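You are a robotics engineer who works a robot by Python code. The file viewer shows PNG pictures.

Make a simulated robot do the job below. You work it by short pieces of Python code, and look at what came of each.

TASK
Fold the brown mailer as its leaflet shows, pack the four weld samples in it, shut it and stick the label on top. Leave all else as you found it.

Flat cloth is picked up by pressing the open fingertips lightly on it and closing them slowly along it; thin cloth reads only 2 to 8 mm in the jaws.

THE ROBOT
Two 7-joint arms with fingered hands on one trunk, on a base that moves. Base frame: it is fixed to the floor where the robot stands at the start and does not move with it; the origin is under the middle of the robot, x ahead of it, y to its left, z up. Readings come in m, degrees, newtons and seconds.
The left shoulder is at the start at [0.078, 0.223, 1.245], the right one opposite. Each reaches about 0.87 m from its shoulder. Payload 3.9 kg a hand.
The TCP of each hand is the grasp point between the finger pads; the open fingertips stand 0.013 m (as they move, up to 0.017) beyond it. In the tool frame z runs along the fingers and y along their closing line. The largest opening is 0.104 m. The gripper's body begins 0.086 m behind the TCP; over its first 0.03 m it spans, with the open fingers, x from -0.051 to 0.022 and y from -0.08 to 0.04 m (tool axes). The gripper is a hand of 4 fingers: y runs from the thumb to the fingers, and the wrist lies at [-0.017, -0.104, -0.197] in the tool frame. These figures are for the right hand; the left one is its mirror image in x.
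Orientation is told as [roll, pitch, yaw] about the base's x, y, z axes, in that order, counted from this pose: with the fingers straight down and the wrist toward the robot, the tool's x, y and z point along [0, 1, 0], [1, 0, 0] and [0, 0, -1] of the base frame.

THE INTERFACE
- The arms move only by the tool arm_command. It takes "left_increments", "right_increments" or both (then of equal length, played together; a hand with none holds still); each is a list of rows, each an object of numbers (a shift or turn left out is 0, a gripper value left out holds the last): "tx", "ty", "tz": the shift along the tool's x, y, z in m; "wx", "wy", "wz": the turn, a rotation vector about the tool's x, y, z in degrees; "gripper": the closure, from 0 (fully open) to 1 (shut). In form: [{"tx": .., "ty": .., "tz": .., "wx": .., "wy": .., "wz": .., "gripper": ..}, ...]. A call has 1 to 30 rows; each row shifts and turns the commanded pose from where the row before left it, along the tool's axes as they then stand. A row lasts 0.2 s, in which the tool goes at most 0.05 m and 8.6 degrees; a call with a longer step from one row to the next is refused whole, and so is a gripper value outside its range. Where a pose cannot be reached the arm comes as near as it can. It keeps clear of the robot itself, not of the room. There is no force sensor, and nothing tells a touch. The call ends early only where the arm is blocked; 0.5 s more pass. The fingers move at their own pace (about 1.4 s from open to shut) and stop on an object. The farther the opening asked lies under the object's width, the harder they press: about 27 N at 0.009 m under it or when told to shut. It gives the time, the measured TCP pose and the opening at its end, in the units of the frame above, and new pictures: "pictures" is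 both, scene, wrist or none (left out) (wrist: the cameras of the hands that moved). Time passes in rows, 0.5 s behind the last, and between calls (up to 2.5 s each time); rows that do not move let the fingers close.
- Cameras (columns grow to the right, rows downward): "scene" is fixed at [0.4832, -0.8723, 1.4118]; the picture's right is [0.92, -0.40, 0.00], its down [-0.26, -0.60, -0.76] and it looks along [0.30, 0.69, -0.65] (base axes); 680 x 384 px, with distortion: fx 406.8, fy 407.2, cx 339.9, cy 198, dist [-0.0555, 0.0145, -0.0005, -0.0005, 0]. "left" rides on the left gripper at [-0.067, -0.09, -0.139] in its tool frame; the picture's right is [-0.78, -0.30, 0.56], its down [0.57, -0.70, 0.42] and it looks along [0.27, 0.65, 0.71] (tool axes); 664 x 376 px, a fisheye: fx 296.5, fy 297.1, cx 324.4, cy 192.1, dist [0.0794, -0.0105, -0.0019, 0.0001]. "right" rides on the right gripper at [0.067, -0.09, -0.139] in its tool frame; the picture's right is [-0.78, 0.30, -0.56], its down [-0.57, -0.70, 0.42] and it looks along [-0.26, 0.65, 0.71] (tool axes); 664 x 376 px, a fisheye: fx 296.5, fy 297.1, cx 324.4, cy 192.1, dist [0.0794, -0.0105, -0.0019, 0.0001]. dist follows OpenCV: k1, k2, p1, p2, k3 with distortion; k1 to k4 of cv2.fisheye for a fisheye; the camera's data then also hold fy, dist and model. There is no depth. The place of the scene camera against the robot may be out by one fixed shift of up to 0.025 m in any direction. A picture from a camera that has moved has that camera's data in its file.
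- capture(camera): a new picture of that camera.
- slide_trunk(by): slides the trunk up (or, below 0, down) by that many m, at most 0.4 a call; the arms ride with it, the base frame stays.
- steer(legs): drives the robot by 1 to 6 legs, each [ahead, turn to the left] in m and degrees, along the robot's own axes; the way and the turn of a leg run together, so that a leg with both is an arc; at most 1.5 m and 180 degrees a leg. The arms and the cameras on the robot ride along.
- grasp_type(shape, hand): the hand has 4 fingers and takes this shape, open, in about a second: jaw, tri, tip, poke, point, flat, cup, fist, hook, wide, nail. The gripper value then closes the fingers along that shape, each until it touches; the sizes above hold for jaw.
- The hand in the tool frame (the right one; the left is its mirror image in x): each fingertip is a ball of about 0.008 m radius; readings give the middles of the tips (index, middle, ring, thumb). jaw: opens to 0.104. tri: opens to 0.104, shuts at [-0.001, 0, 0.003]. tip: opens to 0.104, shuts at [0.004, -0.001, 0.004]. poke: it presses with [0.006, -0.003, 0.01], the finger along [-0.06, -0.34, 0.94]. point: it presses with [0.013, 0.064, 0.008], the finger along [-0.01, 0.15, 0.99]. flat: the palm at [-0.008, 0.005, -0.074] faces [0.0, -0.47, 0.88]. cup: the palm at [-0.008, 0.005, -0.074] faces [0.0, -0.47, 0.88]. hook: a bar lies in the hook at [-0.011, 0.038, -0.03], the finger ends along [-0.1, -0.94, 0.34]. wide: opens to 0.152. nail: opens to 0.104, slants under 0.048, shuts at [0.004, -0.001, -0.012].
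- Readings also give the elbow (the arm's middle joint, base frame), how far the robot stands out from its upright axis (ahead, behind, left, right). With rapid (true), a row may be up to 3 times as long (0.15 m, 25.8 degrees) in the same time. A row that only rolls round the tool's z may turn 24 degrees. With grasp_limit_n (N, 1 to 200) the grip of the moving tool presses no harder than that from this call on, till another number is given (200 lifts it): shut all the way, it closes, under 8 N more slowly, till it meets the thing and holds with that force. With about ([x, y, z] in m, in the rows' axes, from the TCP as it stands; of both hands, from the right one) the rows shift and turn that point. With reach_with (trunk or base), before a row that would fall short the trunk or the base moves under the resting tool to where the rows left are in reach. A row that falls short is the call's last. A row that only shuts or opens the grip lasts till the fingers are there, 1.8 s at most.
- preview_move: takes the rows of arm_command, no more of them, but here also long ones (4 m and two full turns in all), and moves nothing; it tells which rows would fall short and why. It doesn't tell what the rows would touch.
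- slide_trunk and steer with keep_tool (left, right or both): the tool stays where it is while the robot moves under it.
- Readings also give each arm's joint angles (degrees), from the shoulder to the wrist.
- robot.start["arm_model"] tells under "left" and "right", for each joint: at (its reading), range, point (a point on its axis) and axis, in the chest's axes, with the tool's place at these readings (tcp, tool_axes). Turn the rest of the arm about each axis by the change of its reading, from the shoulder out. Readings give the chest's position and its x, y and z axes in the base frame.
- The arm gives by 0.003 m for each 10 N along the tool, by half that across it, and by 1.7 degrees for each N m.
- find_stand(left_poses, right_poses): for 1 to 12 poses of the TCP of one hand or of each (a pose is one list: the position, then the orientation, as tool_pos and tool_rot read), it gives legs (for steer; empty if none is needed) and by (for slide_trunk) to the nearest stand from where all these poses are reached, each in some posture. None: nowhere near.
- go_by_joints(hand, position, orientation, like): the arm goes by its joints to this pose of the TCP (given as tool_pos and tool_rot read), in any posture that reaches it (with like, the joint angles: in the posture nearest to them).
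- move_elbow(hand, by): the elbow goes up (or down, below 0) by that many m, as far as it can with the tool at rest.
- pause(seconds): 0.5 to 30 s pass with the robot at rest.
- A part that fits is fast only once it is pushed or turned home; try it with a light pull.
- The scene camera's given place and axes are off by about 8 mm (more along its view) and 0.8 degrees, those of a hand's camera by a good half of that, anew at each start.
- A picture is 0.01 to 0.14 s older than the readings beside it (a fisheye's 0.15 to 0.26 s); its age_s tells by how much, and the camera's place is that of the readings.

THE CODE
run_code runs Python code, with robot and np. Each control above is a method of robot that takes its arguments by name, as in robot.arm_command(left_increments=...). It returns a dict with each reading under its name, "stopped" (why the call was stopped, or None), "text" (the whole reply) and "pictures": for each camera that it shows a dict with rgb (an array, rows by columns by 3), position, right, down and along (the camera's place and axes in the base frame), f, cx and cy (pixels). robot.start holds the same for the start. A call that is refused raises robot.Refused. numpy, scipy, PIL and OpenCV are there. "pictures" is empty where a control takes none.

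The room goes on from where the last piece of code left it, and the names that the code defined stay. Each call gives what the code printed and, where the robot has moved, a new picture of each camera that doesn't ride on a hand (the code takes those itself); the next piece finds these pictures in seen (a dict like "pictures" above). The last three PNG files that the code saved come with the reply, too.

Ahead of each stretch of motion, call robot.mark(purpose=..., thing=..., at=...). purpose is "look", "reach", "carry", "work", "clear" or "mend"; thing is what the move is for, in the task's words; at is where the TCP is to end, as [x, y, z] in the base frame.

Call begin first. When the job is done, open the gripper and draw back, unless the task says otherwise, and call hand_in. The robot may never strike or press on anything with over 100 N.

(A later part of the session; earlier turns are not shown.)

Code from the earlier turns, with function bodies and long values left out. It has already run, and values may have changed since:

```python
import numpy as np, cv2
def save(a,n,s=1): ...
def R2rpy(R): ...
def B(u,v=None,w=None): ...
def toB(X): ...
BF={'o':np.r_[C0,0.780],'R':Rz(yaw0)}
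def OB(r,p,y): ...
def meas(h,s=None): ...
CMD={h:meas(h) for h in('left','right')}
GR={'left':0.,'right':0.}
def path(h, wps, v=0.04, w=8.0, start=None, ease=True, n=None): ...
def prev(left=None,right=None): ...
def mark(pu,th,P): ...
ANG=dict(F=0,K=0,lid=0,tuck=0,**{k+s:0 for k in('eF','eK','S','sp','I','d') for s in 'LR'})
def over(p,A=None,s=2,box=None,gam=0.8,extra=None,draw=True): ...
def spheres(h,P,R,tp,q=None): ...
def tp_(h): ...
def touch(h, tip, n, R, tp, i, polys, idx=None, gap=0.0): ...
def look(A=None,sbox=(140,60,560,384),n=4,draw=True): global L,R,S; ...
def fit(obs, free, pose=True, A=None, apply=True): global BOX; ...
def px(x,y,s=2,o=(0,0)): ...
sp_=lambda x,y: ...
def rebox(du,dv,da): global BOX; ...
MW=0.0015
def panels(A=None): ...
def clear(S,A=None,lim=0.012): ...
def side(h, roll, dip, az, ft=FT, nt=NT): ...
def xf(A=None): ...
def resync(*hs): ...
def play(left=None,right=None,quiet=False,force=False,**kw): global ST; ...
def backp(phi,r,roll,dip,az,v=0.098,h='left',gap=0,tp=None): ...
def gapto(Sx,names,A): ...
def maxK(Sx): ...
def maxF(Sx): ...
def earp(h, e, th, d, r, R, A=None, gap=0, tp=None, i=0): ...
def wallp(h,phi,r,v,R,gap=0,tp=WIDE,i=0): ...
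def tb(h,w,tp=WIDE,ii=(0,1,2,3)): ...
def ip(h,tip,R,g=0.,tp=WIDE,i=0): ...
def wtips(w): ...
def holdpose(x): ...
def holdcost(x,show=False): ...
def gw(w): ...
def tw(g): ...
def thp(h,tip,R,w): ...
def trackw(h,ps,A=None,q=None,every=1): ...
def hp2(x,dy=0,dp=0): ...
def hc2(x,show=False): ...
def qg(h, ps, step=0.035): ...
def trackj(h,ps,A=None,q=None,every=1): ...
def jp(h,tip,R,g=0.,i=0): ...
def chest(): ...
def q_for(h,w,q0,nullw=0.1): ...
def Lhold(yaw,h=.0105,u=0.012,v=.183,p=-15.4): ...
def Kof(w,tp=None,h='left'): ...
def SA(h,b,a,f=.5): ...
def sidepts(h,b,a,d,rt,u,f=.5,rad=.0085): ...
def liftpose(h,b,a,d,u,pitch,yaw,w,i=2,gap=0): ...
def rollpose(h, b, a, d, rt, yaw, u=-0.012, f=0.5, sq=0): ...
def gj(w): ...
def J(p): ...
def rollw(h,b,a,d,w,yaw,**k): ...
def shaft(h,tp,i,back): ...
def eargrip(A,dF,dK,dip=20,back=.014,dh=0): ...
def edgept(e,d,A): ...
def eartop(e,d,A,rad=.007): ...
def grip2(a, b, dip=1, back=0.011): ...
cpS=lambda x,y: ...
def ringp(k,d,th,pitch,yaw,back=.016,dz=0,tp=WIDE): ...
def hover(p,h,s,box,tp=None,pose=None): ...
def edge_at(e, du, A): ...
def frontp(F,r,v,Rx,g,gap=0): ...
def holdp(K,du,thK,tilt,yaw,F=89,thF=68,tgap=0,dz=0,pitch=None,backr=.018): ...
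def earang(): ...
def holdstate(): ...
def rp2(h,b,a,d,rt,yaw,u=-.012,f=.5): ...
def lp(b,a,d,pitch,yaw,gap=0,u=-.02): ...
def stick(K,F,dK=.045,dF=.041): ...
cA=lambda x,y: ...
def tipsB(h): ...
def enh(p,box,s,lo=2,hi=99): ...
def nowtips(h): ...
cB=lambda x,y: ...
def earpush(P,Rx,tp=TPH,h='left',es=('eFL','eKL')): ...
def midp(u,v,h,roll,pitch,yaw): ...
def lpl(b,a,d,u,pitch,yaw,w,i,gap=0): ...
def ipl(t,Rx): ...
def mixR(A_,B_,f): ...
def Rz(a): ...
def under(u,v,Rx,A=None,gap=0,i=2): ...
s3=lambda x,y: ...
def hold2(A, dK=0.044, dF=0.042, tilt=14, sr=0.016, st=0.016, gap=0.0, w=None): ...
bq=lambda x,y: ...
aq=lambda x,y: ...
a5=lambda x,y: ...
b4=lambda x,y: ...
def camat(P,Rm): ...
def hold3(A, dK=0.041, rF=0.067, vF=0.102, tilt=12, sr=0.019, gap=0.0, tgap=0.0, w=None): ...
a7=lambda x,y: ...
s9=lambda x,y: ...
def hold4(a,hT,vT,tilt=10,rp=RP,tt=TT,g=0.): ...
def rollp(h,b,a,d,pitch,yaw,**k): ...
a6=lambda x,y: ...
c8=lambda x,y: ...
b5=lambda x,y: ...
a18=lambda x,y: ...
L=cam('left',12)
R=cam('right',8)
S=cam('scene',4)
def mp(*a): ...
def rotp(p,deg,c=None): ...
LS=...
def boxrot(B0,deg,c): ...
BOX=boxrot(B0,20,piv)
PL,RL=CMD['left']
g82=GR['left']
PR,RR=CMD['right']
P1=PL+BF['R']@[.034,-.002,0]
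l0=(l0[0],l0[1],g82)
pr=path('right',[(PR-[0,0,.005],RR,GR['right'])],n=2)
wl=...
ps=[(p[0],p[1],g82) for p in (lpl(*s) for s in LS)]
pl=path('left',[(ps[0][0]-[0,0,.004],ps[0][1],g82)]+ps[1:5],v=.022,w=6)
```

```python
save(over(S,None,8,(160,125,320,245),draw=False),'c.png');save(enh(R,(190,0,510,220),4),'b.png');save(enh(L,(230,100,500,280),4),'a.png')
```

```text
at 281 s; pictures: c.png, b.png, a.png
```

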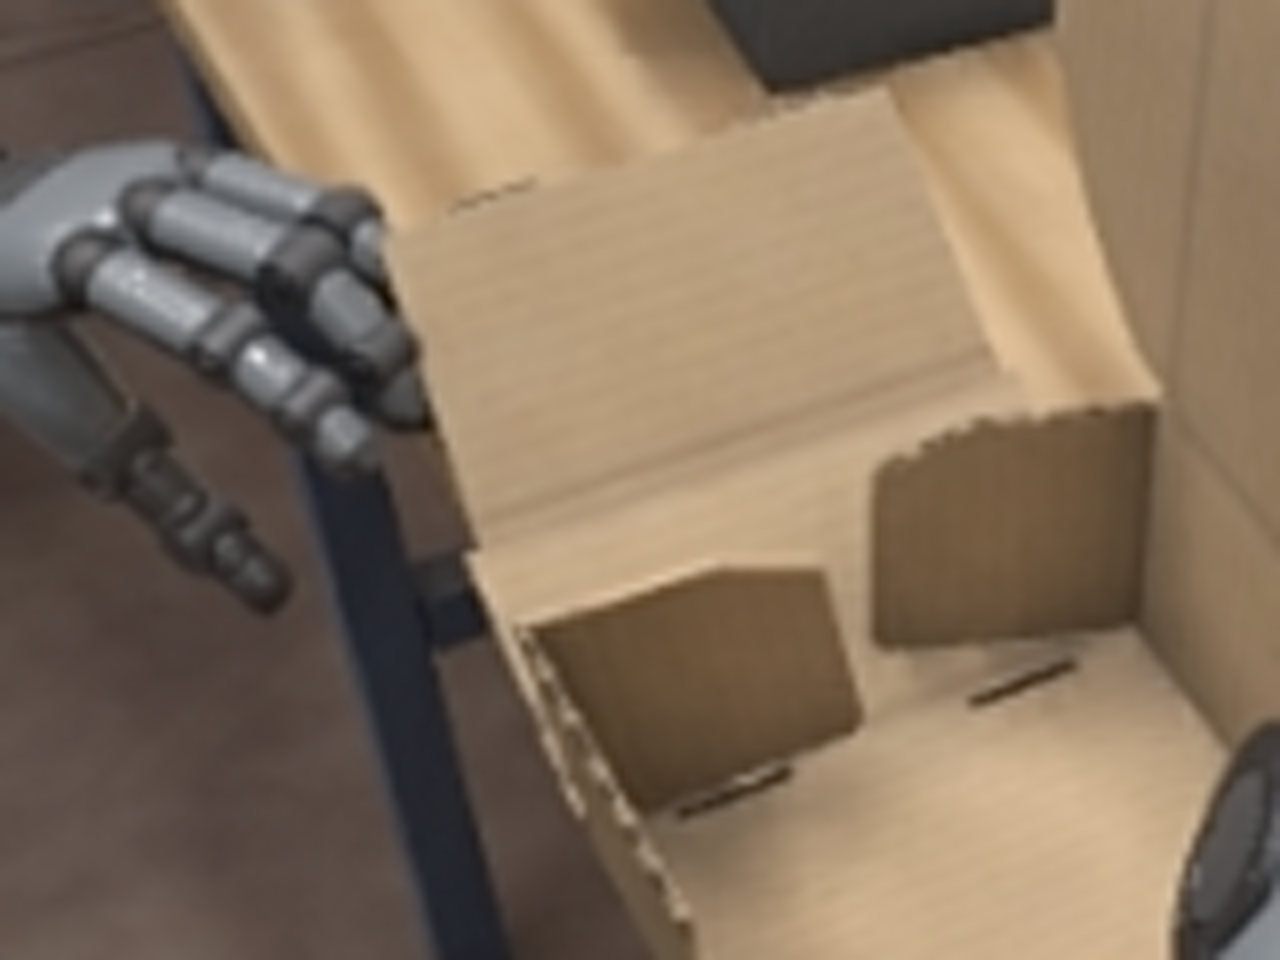

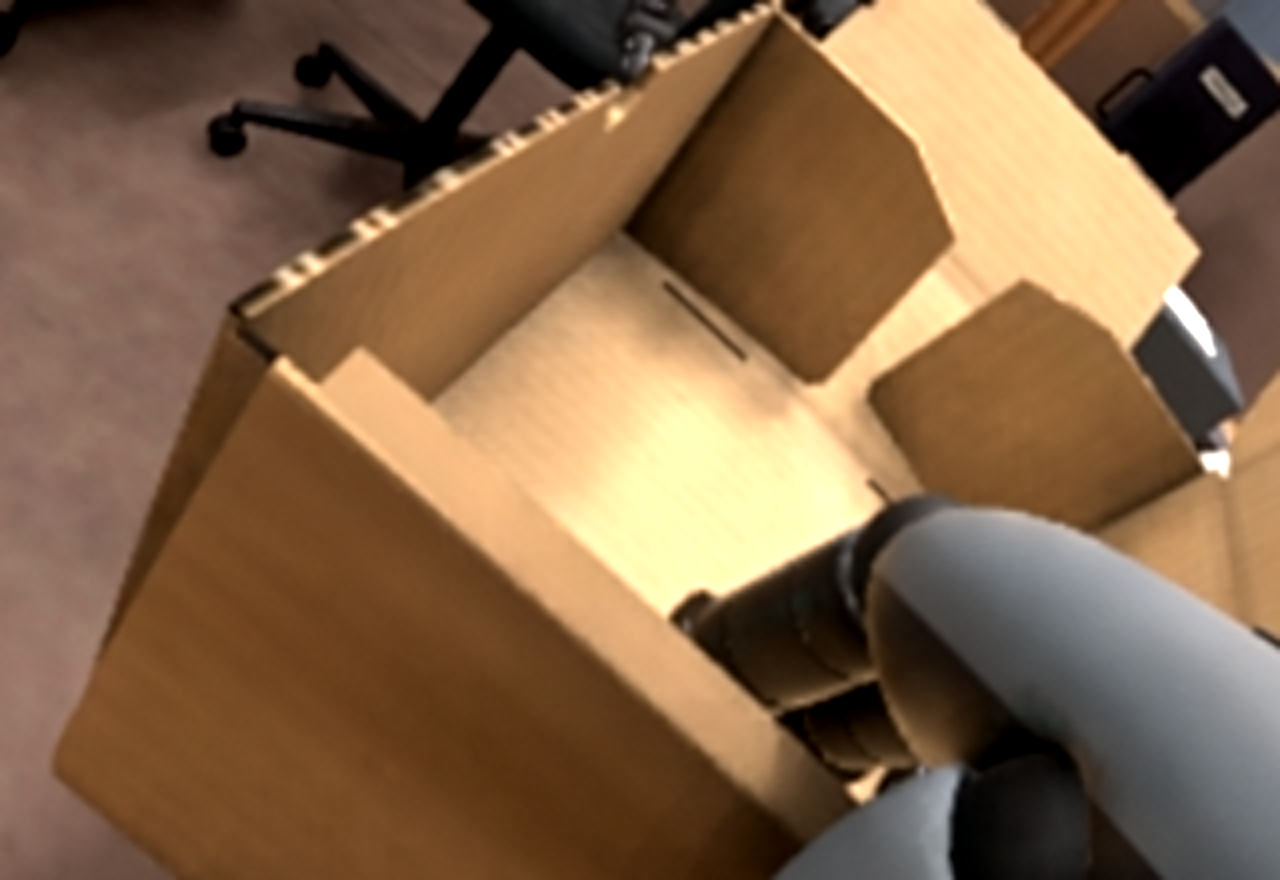

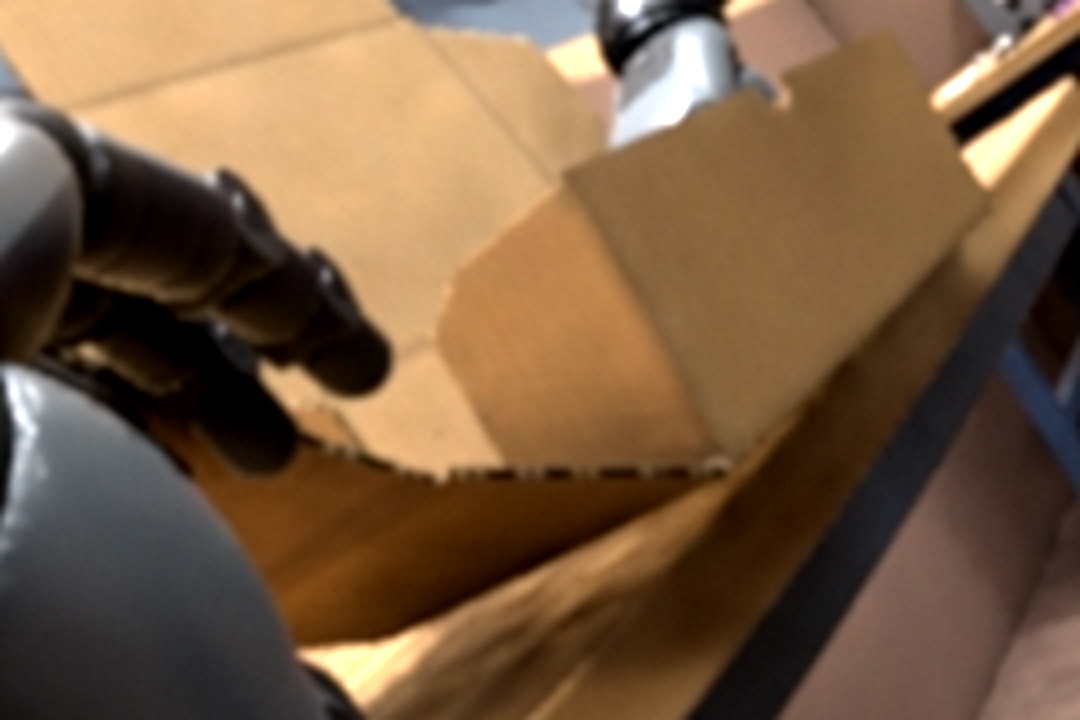

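```python
c8=lambda x,y:px(x,y,8,(160,125));b4=lambda x,y:px(x,y,4,(190,0));a4=lambda x,y:px(x,y,4,(230,100))
ANG['spL']=8
obs=[(S,c8(1160,400),'K',.162,.12,.003),(S,c8(1137,625),'floor',.0805,.1205,.003),(S,c8(680,817),'floor',-.0585,.1167,.003),(S,c8(793,773),'floor',-.0255,.1167,.003),(S,c8(970,705),'floor',.0255,.1167,.003),(S,c8(1077,662),'floor',.0585,.1167,.003),(S,c8(520,627),'F',-.162,.12,.0015),
(S,c8(385,240),'IL',-.074,.293,.003),(S,c8(885,88),'IL',.074,.293,.003),(S,c8(468,555),'SL',-.081,.206,.003),(S,c8(1018,372),'SL',.081,.206,.003),(S,c8(878,645),'eKL',.086,.194),(S,c8(862,722),'eFL',-.086,.194),
(R,b4(55,765),'SR',-.081,-.1235,0),(R,b4(232,305),'F',-.162,-.12,0),(R,b4(667,285),'floor',-.0585,.1167,.003),(R,b4(745,358),'floor',-.0255,.1167,.003),(R,b4(775,5),'F',-.162,.12,.0015),(R,b4(1200,252),'IL',.074,.293,.003),(R,b4(1222,477),'K',.162,.112,.003),(R,px(793,673),'SR',.081,-.1235,0),
(L,a4(565,175),'F',-.162,.12,0),(L,a4(890,30),'F',-.162,-.12,0),(L,a4(990,205),'F',-.0805,-.12,0),(L,a4(440,480),'SL',-.081,.206,.0015),(L,a4(730,465),'SL',-.081,.1235,.0015),(S,sp_(545,45),'tuck',.392,.092),(S,sp_(813,494),'dR',.282,-.186)]
fit(obs,['F','K','eFL','eKL','SL','IL','lid','roll','H','tilt'],A={'SL':25,'IL':10})
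print(tipsB('right'),tipsB('left'));print(clear(spheres('left',*meas('left'),tp_('left')),None,.02));look()
```

```text
box [-0.1358  0.0856 -0.9626] {'F': 85.1, 'K': 85.7, 'eFL': 97.1, 'eKL': 77.3, 'SL': 27.8, 'IL': 8.2, 'lid': -2.4, 'roll': 2.9, 'H': 3.1, 'tilt': 0.4} res [-0.9 -1.   0.2 -0.4 -1.1 -1.  -0.5 -1.  -0.7 -0.8 -0.4 -0.6 -1.7 -1.3 -1.6 -0.8 -0.1 -0.7 -0.8 -1.  -0.6 -1.3 -0.7  0.2 -0.3  0.1 -0.   1.   2.3 -1.   1.3
 -0.7  2.2  0.5  2.2 -1.6  0.3  1.4 -0.3  1.7  0.2  2.6  2.2 -1.1  2.4 -0.3  3.6  0.5  3.4 -0.4  1.   4.2  1.3  0.2 -1.6  2.1]
[[-0.0115 -0.0829  0.0124]
 [ 0.0089 -0.0819  0.0136]
 [ 0.0298 -0.0799  0.018 ]
 [ 0.004  -0.1447  0.0126]] [[-0.0979  0.2127  0.0826]
 [-0.0798  0.2265  0.0811]
 [-0.0619  0.2396  0.0868]
 [-0.1217  0.2705  0.0065]]
IL:-3(#20)
at 281 s; pictures: l.png, r.png, s.png
```

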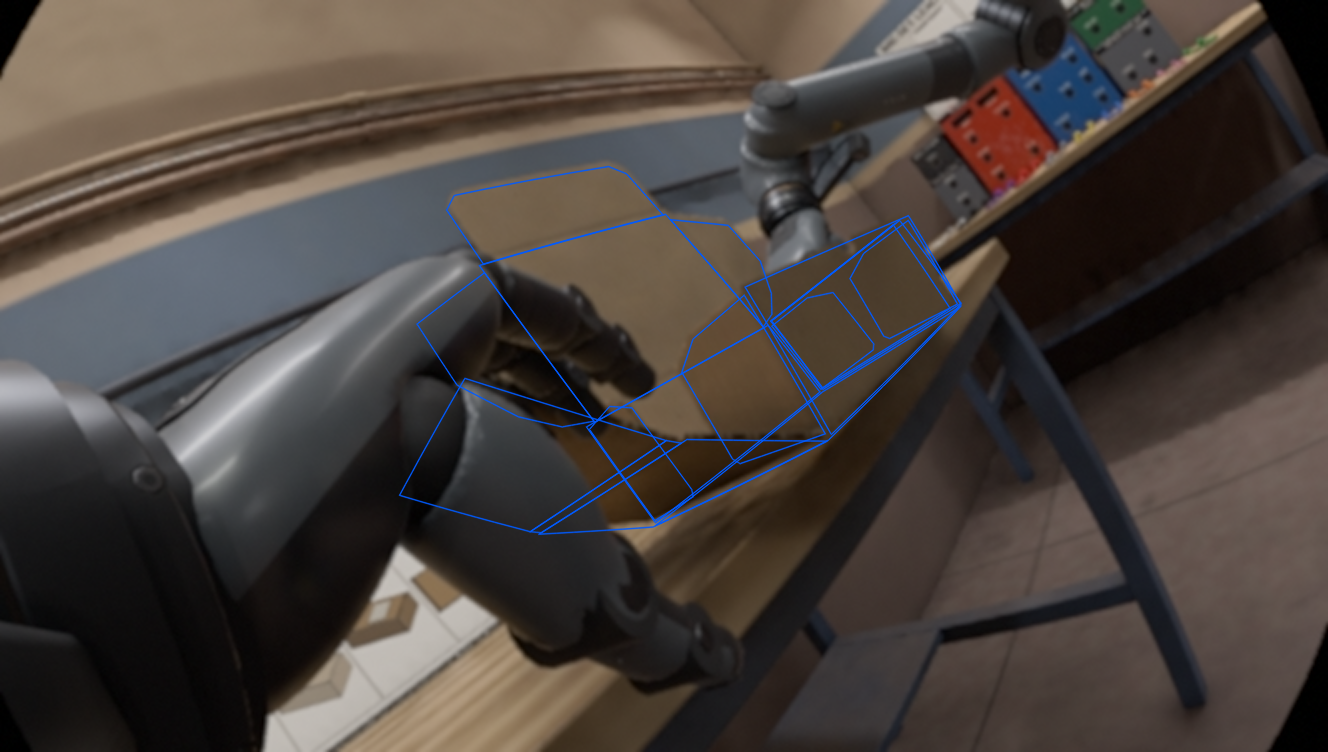

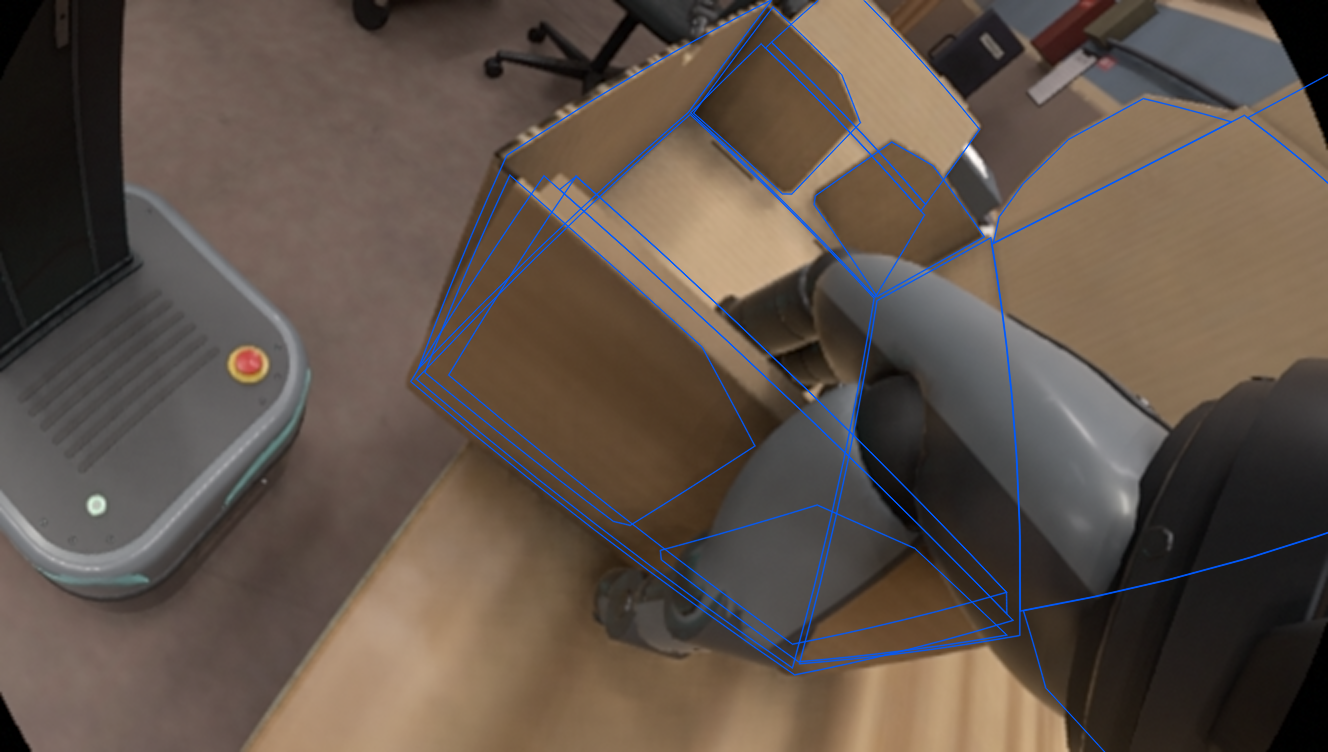

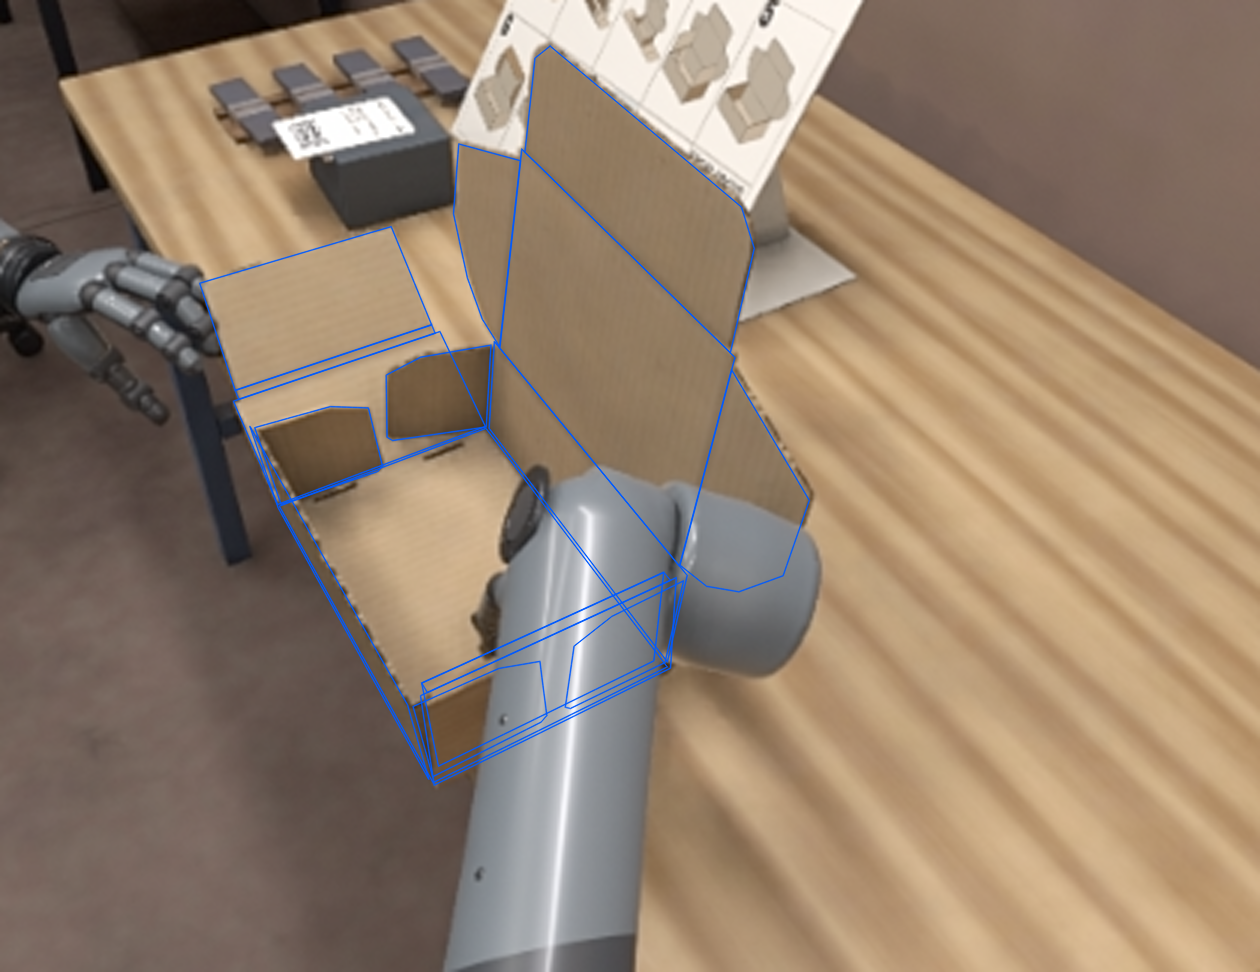

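```python
def lift2(b,a,d,u,pitch,yaw,tilt,w=.082,i=2,gap=0,A=None):
    global ANG
    A0=dict(ANG);ANG.update(A or {})
    Tf,_,nn=sidepts('left',b,a,d,0,u);X=xf(SA('left',b,a))['IL'][0];ax=BF['R']@X@[0,1.,0]
    Rx=cv2.Rodrigues(ax*np.radians(-tilt))[0]@OB(0,pitch,-yaw);Pn=panels(SA('left',b,a))
    # touch against the flap's plane, not its outline
    big=B(np.array([[-.3,.213,MW],[.3,.213,MW],[.3,.293,MW],[-.3,.293,MW]])@X.T+xf(SA('left',b,a))['IL'][1])
    p=touch('left',B(Tf),nn,Rx,wtips(w),i,[big],list(range(39)),gap);ANG=A0
    return p[0],p[1],gw(w)
SP=[(33,17,.04,-.06,-53,68,10),(41,17,.046,-.055,-55,78,15),(52,17,.052,-.043,-57,85,15)]
AS=[{'roll':2.9,'H':3.1},{'roll':2.9,'H':3.1},{'roll':2.5,'H':2.7}]
ws=[lift2(*s,A=A) for s,A in zip(SP,AS)]
print(R2rpy(BF['R'].T@CMD['left'][1]),toB(CMD['left'][0]))
for s,A,p in zip(SP,AS,ws):
    AA={**A,**SA('left',s[0],s[1])};X=xf(AA)['IL'];Sx=spheres('left',p[0],p[1],wtips(.082));loc=(np.array([toB(x) for x in Sx[:39,:3]])-X[1])@X[0]
    print(toB(p[0]),'gap per finger',[round(float((-loc[k:k+8,2]-Sx[k:k+8,3]).min()),4) for k in(0,13,26)],'u',[round(float(loc[k+(-loc[k:k+8,2]-Sx[k:k+8,3]).argmin(),0]),3) for k in(0,13,26)])
trackw('left',ws,[{**A,**SA('left',s[0],s[1])} for s,A in zip(SP,AS)]);
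```

```text
[ -0.     -52.     -56.1682] [-0.1062  0.2466  0.0466]
[-0.0952  0.2522  0.0438] gap per finger [-0.0014, 0.0014, 0.0055] u [-0.102, -0.081, -0.06]
[-0.0824  0.2455  0.0657] gap per finger [0.0003, -0.0015, -0.0015] u [-0.099, -0.077, -0.055]
[-0.0679  0.2311  0.0864] gap per finger [0.0041, 0.0002, -0.0015] u [-0.087, -0.066, -0.043]
0 [[-0.102, 0.218, 0.08], [-0.059, 0.232, 0.087], [-0.098, 0.279, 0.003]] [-20.  33.  24. 100. 131. -95. -92.] e0.000 m20 IL:4(#20)
1 [[-0.099, 0.215, 0.102], [-0.054, 0.217, 0.11], [-0.077, 0.272, 0.025]] [  -9.   40.   17.   92.  135. -105.  -92.] e0.000 m10 IL:0(#33)
2 [[-0.087, 0.204, 0.124], [-0.042, 0.2, 0.13], [-0.06, 0.256, 0.045]] [  -1.   43.   11.   88.  139. -108.  -88.] e0.000 m6 IL:-1(#33)
at 281 s; pictures: none, as the robot has not moved
```

```python
def showlift(SP,AS,w=.082):
    ws=[lift2(*s,A=A,w=w) for s,A in zip(SP,AS)]
    for s,A,p in zip(SP,AS,ws):
        AA={**A,**SA('left',s[0],s[1])};X=xf(AA)['IL'];Sx=spheres('left',p[0],p[1],wtips(w));loc=(np.array([toB(x) for x in Sx[:39,:3]])-X[1])@X[0]
        j=[k+(-loc[k:k+8,2]-Sx[k:k+8,3]).argmin() for k in(0,13,26)]
        print(toB(p[0]),'gap',[round(float(-loc[k,2]-Sx[k,3]),4) for k in j],'u',np.round(loc[j,0],3),'d',np.round(loc[j,1]-.213,3),[int(k) for k in j])
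    trackw('left',ws,[{**A,**SA('left',s[0],s[1])} for s,A in zip(SP,AS)]);return ws
SP=[(33,17,.04,-.06,-51,64,8),(41,17,.046,-.055,-51,72,13),(52,17,.052,-.043,-52,78,12),(64,18,.056,-.03,-54,84,9),(77,19,.057,-.015,-56,87,6),(88,22,.057,0,-58,88,3)]
AS=[{'roll':r,'H':r*1.07} for r in(2.9,2.9,2.5,2,1,.5)]
ws=showlift(SP,AS)
```

```text
[-0.0985  0.2524  0.0434] gap [-0.0017, 0.0031, 0.009] u [-0.101 -0.08  -0.06 ] d [0.024 0.03  0.04 ] [7, 20, 33]
[-0.0872  0.2467  0.0662] gap [-0.0016, -0.0006, 0.002] u [-0.099 -0.077 -0.055] d [0.035 0.039 0.046] [7, 20, 33]
[-0.0738  0.2312  0.0885] gap [-0.0012, -0.0014, 0.0005] u [-0.088 -0.066 -0.043] d [0.045 0.047 0.052] [7, 20, 33]
[-0.0608  0.2059  0.1051] gap [-0.0006, -0.0017, -0.0] u [-0.075 -0.053 -0.03 ] d [0.053 0.053 0.056] [7, 20, 33]
[-0.047   0.175   0.1108] gap [-0.0002, -0.0014, 0.001] u [-0.06  -0.038 -0.015] d [0.055 0.055 0.057] [7, 20, 33]
[-0.0334  0.1433  0.1099] gap [-0.0011, -0.0015, 0.002] u [-0.045 -0.023  0.   ] d [0.056 0.056 0.057] [7, 20, 33]
0 [[-0.1, 0.217, 0.079], [-0.059, 0.235, 0.085], [-0.105, 0.28, 0.003]] [-24.  31.  26. 106. 128. -90. -90.] e0.000 m25 IL:5(#20)
1 [[-0.098, 0.212, 0.101], [-0.054, 0.221, 0.108], [-0.086, 0.276, 0.027]] [-16.  37.  22. 101. 131. -98. -89.] e0.000 m16 IL:1(#20)
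2 [[-0.087, 0.198, 0.124], [-0.042, 0.202, 0.129], [-0.072, 0.26, 0.049]] [ -10.   40.   19.  100.  133. -100.  -84.] e0.000 m15 IL:0(#20)
3 [[-0.074, 0.175, 0.142], [-0.029, 0.175, 0.145], [-0.059, 0.234, 0.064]] [ -6.  41.  15.  99. 135. -99. -79.] e0.000 m16 IL:-1(#20)
4 [[-0.059, 0.145, 0.149], [-0.014, 0.146, 0.151], [-0.046, 0.201, 0.069]] [ -3.  38.  13. 101. 133. -96. -76.] e0.000 m19 IL:0(#20)
5 [[-0.044, 0.114, 0.15], [0.001, 0.117, 0.151], [-0.034, 0.168, 0.067]] [ -2.  34.  11. 102. 130. -92. -75.] e0.000 m23 IL:-1(#20)
at 281 s; pictures: none, as the robot has not moved
```

```python
SP[0]=(36,17,.042,-.059,-51,65,9);ws[0]=lift2(*SP[0],A=AS[0])
pl=path('left',ws[:3],v=.014,w=5)
mark('work','left side wall of the mailer: fold it up',ws[2][0])
play(pl)
print(tipsB('right'),tipsB('left'));ANG.update(SA('left',52,17));look()
```

```text
left B [-0.0738  0.2299  0.0903] err mm [ 0.  -1.2  1.8] deg 0.2 w 0.0827 q [-10.4, 41.6, 18.1, 99.8, 134.3, -98.5, -84.1]
right B [-0.0001 -0.1127  0.0134] err mm [0.6 2.4 6.4] deg 0.3 w 0.0451 q [25.9, 44.4, -38.2, 115.5, 78.9, -72.5, -44.3]
[[-0.0122 -0.0849  0.0107]
 [ 0.0077 -0.0788  0.0111]
 [ 0.0286 -0.0786  0.0155]
 [ 0.003  -0.1439  0.0085]] [[-0.0872  0.1969  0.1252]
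 [-0.0648  0.1972  0.1268]
 [-0.0425  0.2007  0.1312]
 [-0.071   0.2577  0.0493]]
at 283 s; pictures: scene, l.png, r.png, s.png
```

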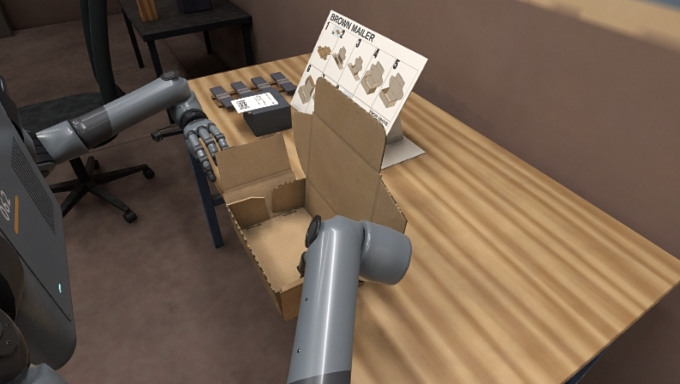

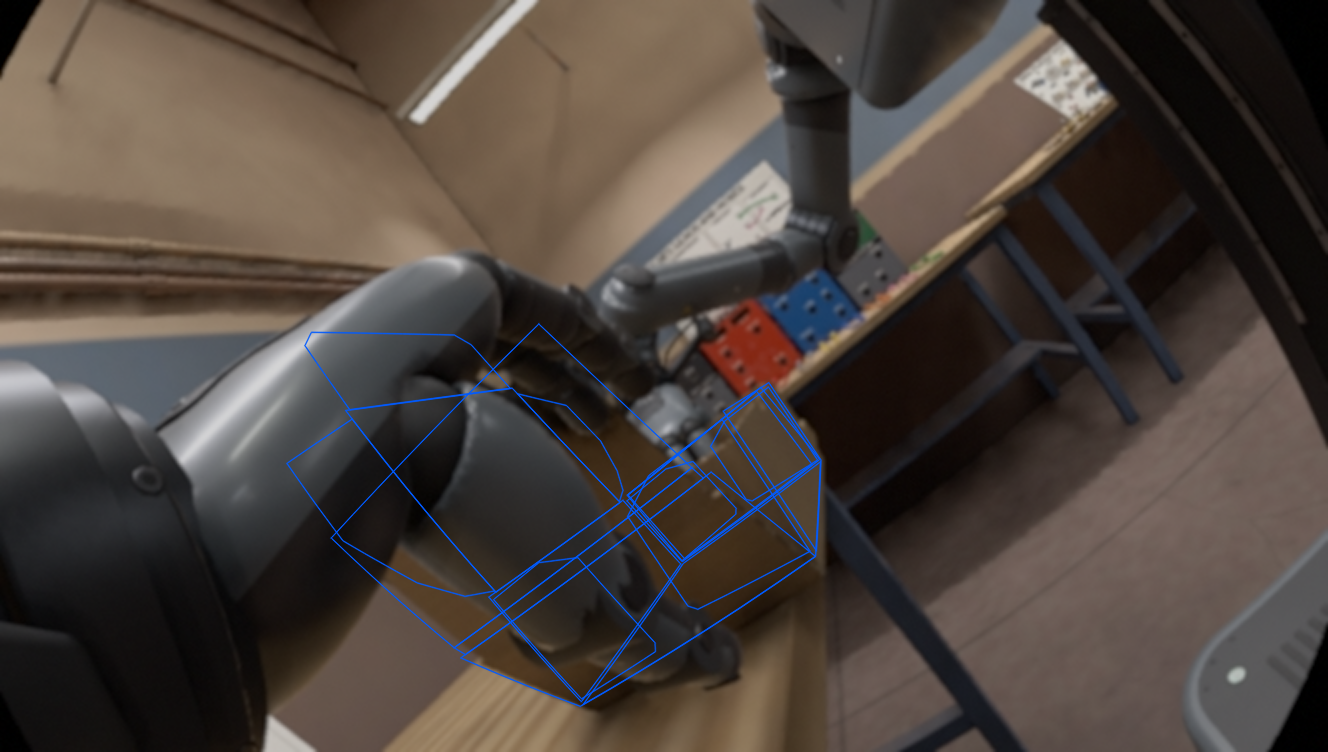

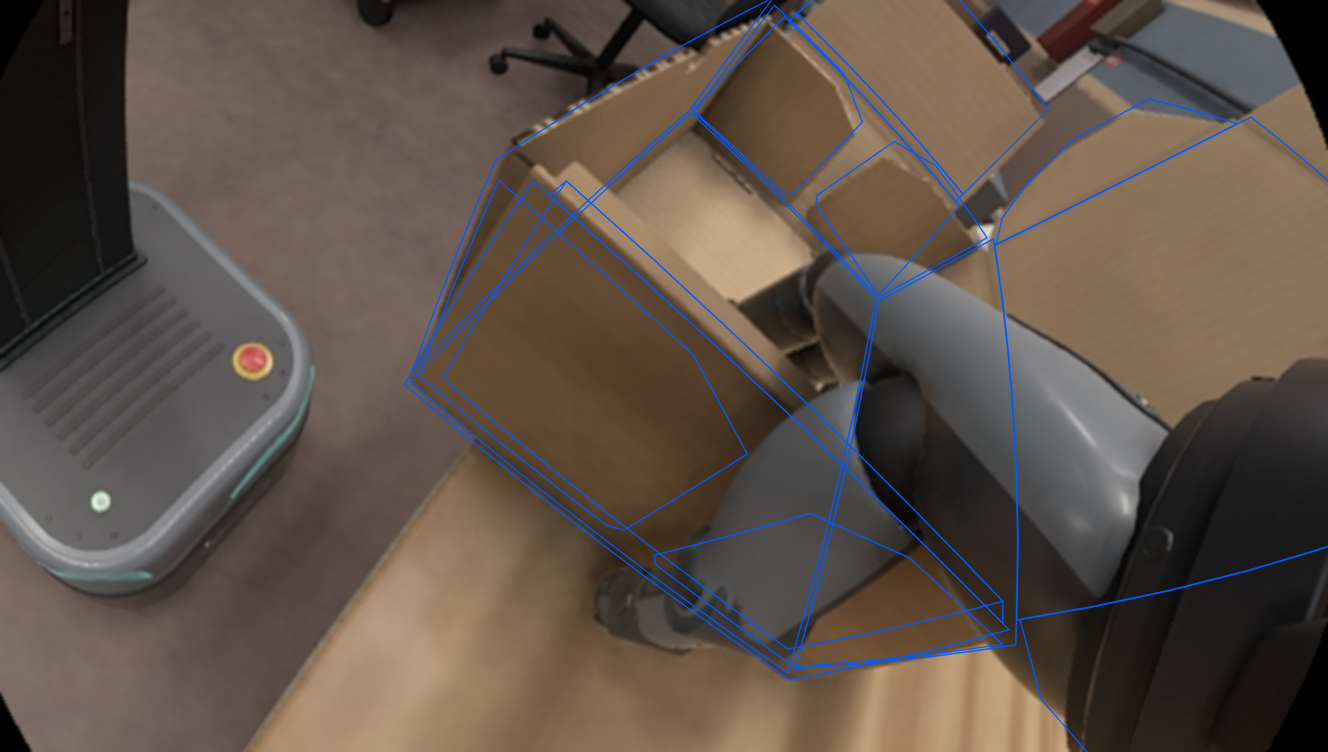

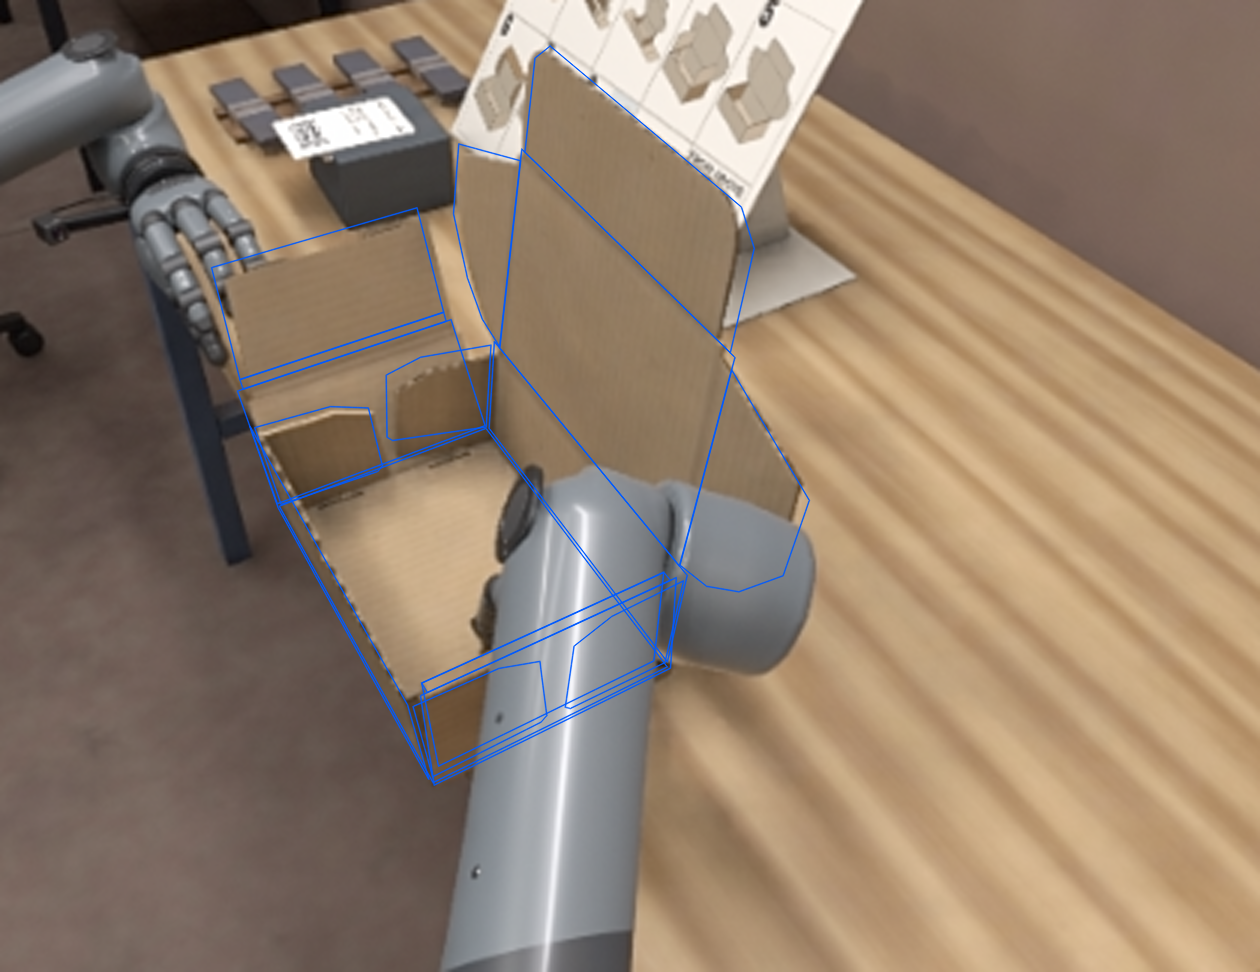

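```python
ANG.update(roll=0,H=0,tilt=0)
fit([(S,sp_(317,508),'floor',-.0585,.1167,.003),(S,sp_(363,494),'floor',-.0255,.1167,.003),(S,sp_(428,468),'floor',.0255,.1167,.003),(S,sp_(470,453),'floor',.0585,.1167,.003),(S,sp_(222,283),'IL',-.074,.293,.003),(S,sp_(417,215),'IL',.074,.293,.003),(S,sp_(450,325),'SL',.081,.206,.003),(S,sp_(413,700),'F',-.162,-.12,.0015),
(R,px(414,377),'SR',-.081,-.1235,0),(R,px(510,140),'F',-.162,-.12,0),(R,px(714,152),'floor',-.0585,.1167,.003),(R,px(753,192),'floor',-.0255,.1167,.003),(R,px(1043,120),'IL',.074,.293,.003),(R,px(770,18),'F',-.162,.12,.0015),(R,px(995,248),'K',.162,.112,.003),(S,sp_(547,47),'tuck',.392,.092),(S,sp_(802,487),'dR',.282,-.186),(S,sp_(393,455),'eKL',.086,.194),(S,sp_(388,472),'eFL',-.086,.194),(L,px(470,660),'SL',.081,.206,0)],['F','K','eFL','eKL','SL','IL','lid'])
print(tipsB('left'));X=xf()['IL'];print((tipsB('left')-X[1])@X[0])
SP=[(66,15,.056,-.035,-54,84,10),(78,16,.057,-.018,-56,87,7),(88,19,.057,-.002,-58,88,4)]
ws=showlift(SP,[{}]*3)
```

```text
box [-0.1338  0.0852 -1.6824] {'F': 85.8, 'K': 85.0, 'eFL': 96.5, 'eKL': 85.7, 'SL': 60.0, 'IL': -3.2, 'lid': -2.6} res [ 0.2 -1.1 -0.5 -1.9 -0.4 -1.4 -0.8 -1.6 -1.3 -2.9  1.8 -0.2  3.5  0.8 -2.8 -2.  -4.   2.6  1.6 -0.5 -1.   0.8 -0.3  0.1  0.1 -0.2 -0.4 -2.1 -4.9  2.4 -0.4
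 -0.5 -0.2 -2.9  1.1 -0.6 -0.2  0.1 -0.8  0.9]
[[-0.0917  0.1962  0.1252]
 [-0.0693  0.1968  0.1268]
 [-0.0471  0.2005  0.1312]
 [-0.0763  0.2572  0.0493]]
[[-0.0917  0.2653 -0.0048]
 [-0.0693  0.267  -0.0047]
 [-0.0471  0.2726 -0.0062]
 [-0.0763  0.222  -0.0919]]
[-0.0658  0.209   0.0978] gap [-0.0001, -0.0017, -0.0005] u [-0.08  -0.058 -0.035] d [0.052 0.053 0.056] [7, 20, 33]
[-0.0503  0.1783  0.1076] gap [0.0002, -0.0014, 0.0005] u [-0.063 -0.041 -0.018] d [0.055 0.055 0.057] [7, 20, 33]
[-0.0359  0.1479  0.1092] gap [-0.0007, -0.0015, 0.0015] u [-0.047 -0.025 -0.002] d [0.056 0.056 0.057] [7, 20, 33]
0 [[-0.08, 0.178, 0.135], [-0.035, 0.178, 0.138], [-0.063, 0.237, 0.057]] [  -4.   42.   13.   97.  135. -100.  -81.] e0.000 m14 IL:-1(#20)
1 [[-0.063, 0.148, 0.146], [-0.018, 0.149, 0.148], [-0.049, 0.205, 0.066]] [ -2.  39.  11.  98. 134. -97. -77.] e0.000 m17 IL:0(#20)
2 [[-0.047, 0.119, 0.149], [-0.002, 0.121, 0.15], [-0.036, 0.173, 0.067]] [ -1.  35.  10. 100. 131. -93. -75.] e0.000 m21 IL:-1(#20)
at 283 s; pictures: none, as the robot has not moved
```

```python
def rl(b,a,d,w,yaw=89,u=-.028,f=.45):
    (P,Rx,w_r),rt=rollw('left',b,a,d,w,yaw,u=u,f=f);return (P,Rx,gw(w_r)),rt
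ws=[lift2(*s) for s in[(69,11,.056,-.035,-54,84,10),(80,13,.057,-.018,-56,87,7),(89,17,.057,-.002,-58,88,4),(91,33,.056,.008,-59,88.5,1)]]
As=[SA('left',b,a) for b,a in((69,11),(80,13),(89,17),(91,33))]
for a,d,w in((50,.054,.076),(66,.053,.076),(82,.052,.07),(98,.051,.064),(114,.05,.056),(128,.049,.048)):
    p,rt=rl(91,a,d,w);ws.append(p);As.append(SA('left',91,a,.45));print(a,round(rt,3),R2rpy(BF['R'].T@p[1]))
trackw('left',ws,[{**A,'eKL':88,'eFL':90} for A in As]);
```

```text
50 0.051 [  0.     -59.9878 -89.    ]
66 0.045 [ -0.     -52.5872 -89.    ]
82 0.045 [  0.     -43.8634 -89.    ]
98 0.041 [ -0.     -36.7896 -89.    ]
114 0.038 [ -0.     -30.3898 -89.    ]
128 0.035 [  0.     -26.5647 -89.    ]
0 [[-0.08, 0.175, 0.136], [-0.035, 0.175, 0.14], [-0.063, 0.233, 0.059]] [  -5.   42.   13.   98.  135. -100.  -81.] e0.000 m15 IL:-1(#20)
1 [[-0.063, 0.147, 0.146], [-0.018, 0.147, 0.148], [-0.049, 0.203, 0.066]] [ -2.  39.  11.  98. 134. -97. -77.] e0.000 m17 IL:0(#20)
2 [[-0.047, 0.118, 0.149], [-0.002, 0.12, 0.15], [-0.036, 0.172, 0.067]] [ -1.  35.  10. 100. 131. -93. -75.] e0.000 m21 IL:-1(#20)
3 [[-0.037, 0.096, 0.144], [0.008, 0.1, 0.145], [-0.027, 0.149, 0.061]] [ -1.  31.   9. 101. 128. -90. -76.] e0.000 m24 IL:-1(#7)
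4 [[-0.028, 0.084, 0.133], [0.016, 0.088, 0.135], [-0.018, 0.133, 0.054]] [  0.  28.   8. 100. 126. -90. -77.] e0.000 m25 eFL:4(#46) SL:0(#46) IL:0(#7)
5 [[-0.028, 0.075, 0.12], [0.016, 0.078, 0.122], [-0.018, 0.133, 0.048]] [  0.  31.   6. 104. 121. -87. -75.] e0.000 m28 eFL:4(#46) SL:0(#46) IL:0(#7)
6 [[-0.028, 0.069, 0.106], [0.016, 0.072, 0.109], [-0.019, 0.133, 0.048]] [  0.  35.   3. 109. 115. -84. -71.] e0.000 m31 eFL:4(#46) SL:0(#46) IL:0(#7)
7 [[-0.028, 0.067, 0.091], [0.015, 0.07, 0.094], [-0.019, 0.133, 0.045]] [  1.  39.  -0. 112. 110. -81. -69.] e0.000 m32 eFL:4(#46) SL:0(#46) IL:0(#20)
8 [[-0.028, 0.069, 0.076], [0.014, 0.072, 0.08], [-0.019, 0.133, 0.042]] [  2.  42.  -4. 114. 106. -78. -66.] e0.000 m29 eFL:4(#46) SL:0(#46) IL:0(#20)
9 [[-0.028, 0.074, 0.065], [0.014, 0.077, 0.069], [-0.02, 0.133, 0.038]] [  2.  45.  -6. 115. 104. -77. -64.] e0.000 m28 eFL:4(#46) SL:0(#46) IL:0(#20)
at 283 s; pictures: none, as the robot has not moved
```

```python
import inspect
print(BOX, ANG)
for w_,a in zip(ws,As): print(np.round(toB(w_[0]),4), np.round(R2rpy(w_[1]),1), round(w_[2],3))
```

```text
[np.float64(-0.13378622307790974), np.float64(0.08521498585760505), np.float64(-1.6823647642242798)] {'F': 85.78274244627094, 'K': 85.01735730564539, 'lid': -2.6082544834667014, 'tuck': 1, 'eFL': 96.49262397743985, 'eFR': 88, 'eKL': 85.72872911436285, 'eKR': 88, 'SL': 60.02449548556594, 'SR': 94.18031836861095, 'spL': 8.5, 'spR': 88, 'IL': -3.2283191169544216, 'IR': 91, 'dL': 3, 'dR': 0, 'tilt': 0, 'H': 0, 'roll': 0}
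[-0.0657  0.2058  0.0991] [  3.  -54.  -88.5] 0.461
[-0.0502  0.1764  0.108 ] [ -0.7 -56.  -85.7] 0.461
[-0.0359  0.1475  0.1093] [ -2.1 -58.  -82.3] 0.461
[-0.0266  0.1249  0.1037] [ -1.1 -59.  -80.6] 0.461
[-0.0178  0.1108  0.0947] [ -0.  -60.  -81.2] 0.5
[-0.0179  0.1058  0.086 ] [  0.  -52.6 -81.2] 0.5
[-0.0182  0.1026  0.0789] [ -0.  -43.9 -81.2] 0.539
[-0.0185  0.1015  0.0701] [  0.  -36.8 -81.2] 0.579
[-0.0189  0.1024  0.0616] [ -0.  -30.4 -81.2] 0.632
[-0.0192  0.1047  0.0542] [ -0.  -26.6 -81.2] 0.684
at 283 s; pictures: none, as the robot has not moved
```

```python
print(As)
ps=qg('left',path('left',ws[:5],v=.014,w=5))
print(len(ps))
prev(left=ps)
```

```text
[{'SL': 69, 'spL': 5.5, 'IL': 5.5}, {'SL': 80, 'spL': 6.5, 'IL': 6.5}, {'SL': 89, 'spL': 8.5, 'IL': 8.5}, {'SL': 91, 'spL': 16.5, 'IL': 16.5}, {'SL': 91, 'spL': 22.5, 'IL': 27.500000000000004}, {'SL': 91, 'spL': 29.7, 'IL': 36.300000000000004}, {'SL': 91, 'spL': 36.9, 'IL': 45.1}, {'SL': 91, 'spL': 44.1, 'IL': 53.900000000000006}, {'SL': 91, 'spL': 51.300000000000004, 'IL': 62.7}, {'SL': 91, 'spL': 57.6, 'IL': 70.4}]
12
12 rows: every row is in reach
left fingertips at the last pose, as now bent (base frame): [[0.582, -0.277, 0.915], [0.603, -0.275, 0.916], [0.626, -0.268, 0.918], [0.585, -0.226, 0.831]]
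at 283 s; pictures: scene
```

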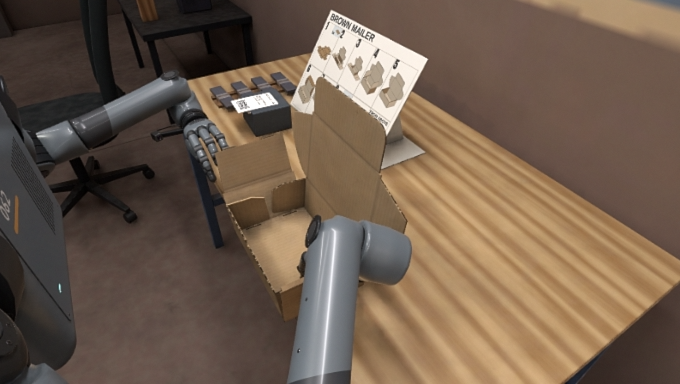

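```python
mark('work','left side wall of the mailer',ws[4][0])
play(left=ps)
ANG.update(As[4])
print(tipsB('left'))
look()
```

```text
left B [-0.0181  0.112   0.0953] err mm [-0.3  1.2  0.6] deg 0.4 w 0.0667 q [0.3, 33.1, 4.9, 99.7, 129.7, -86.8, -79.0]
right B [-0.0004 -0.1124  0.0139] err mm [0.9 2.4 6.9] deg 0.3 w 0.0471 q [25.9, 44.3, -38.2, 115.3, 79.0, -72.6, -44.4]
[[-0.0272  0.0883  0.1253]
 [-0.0067  0.088   0.1298]
 [ 0.0165  0.0893  0.1348]
 [-0.0181  0.1244  0.0662]]
at 286 s; pictures: scene, l.png, r.png, s.png
```

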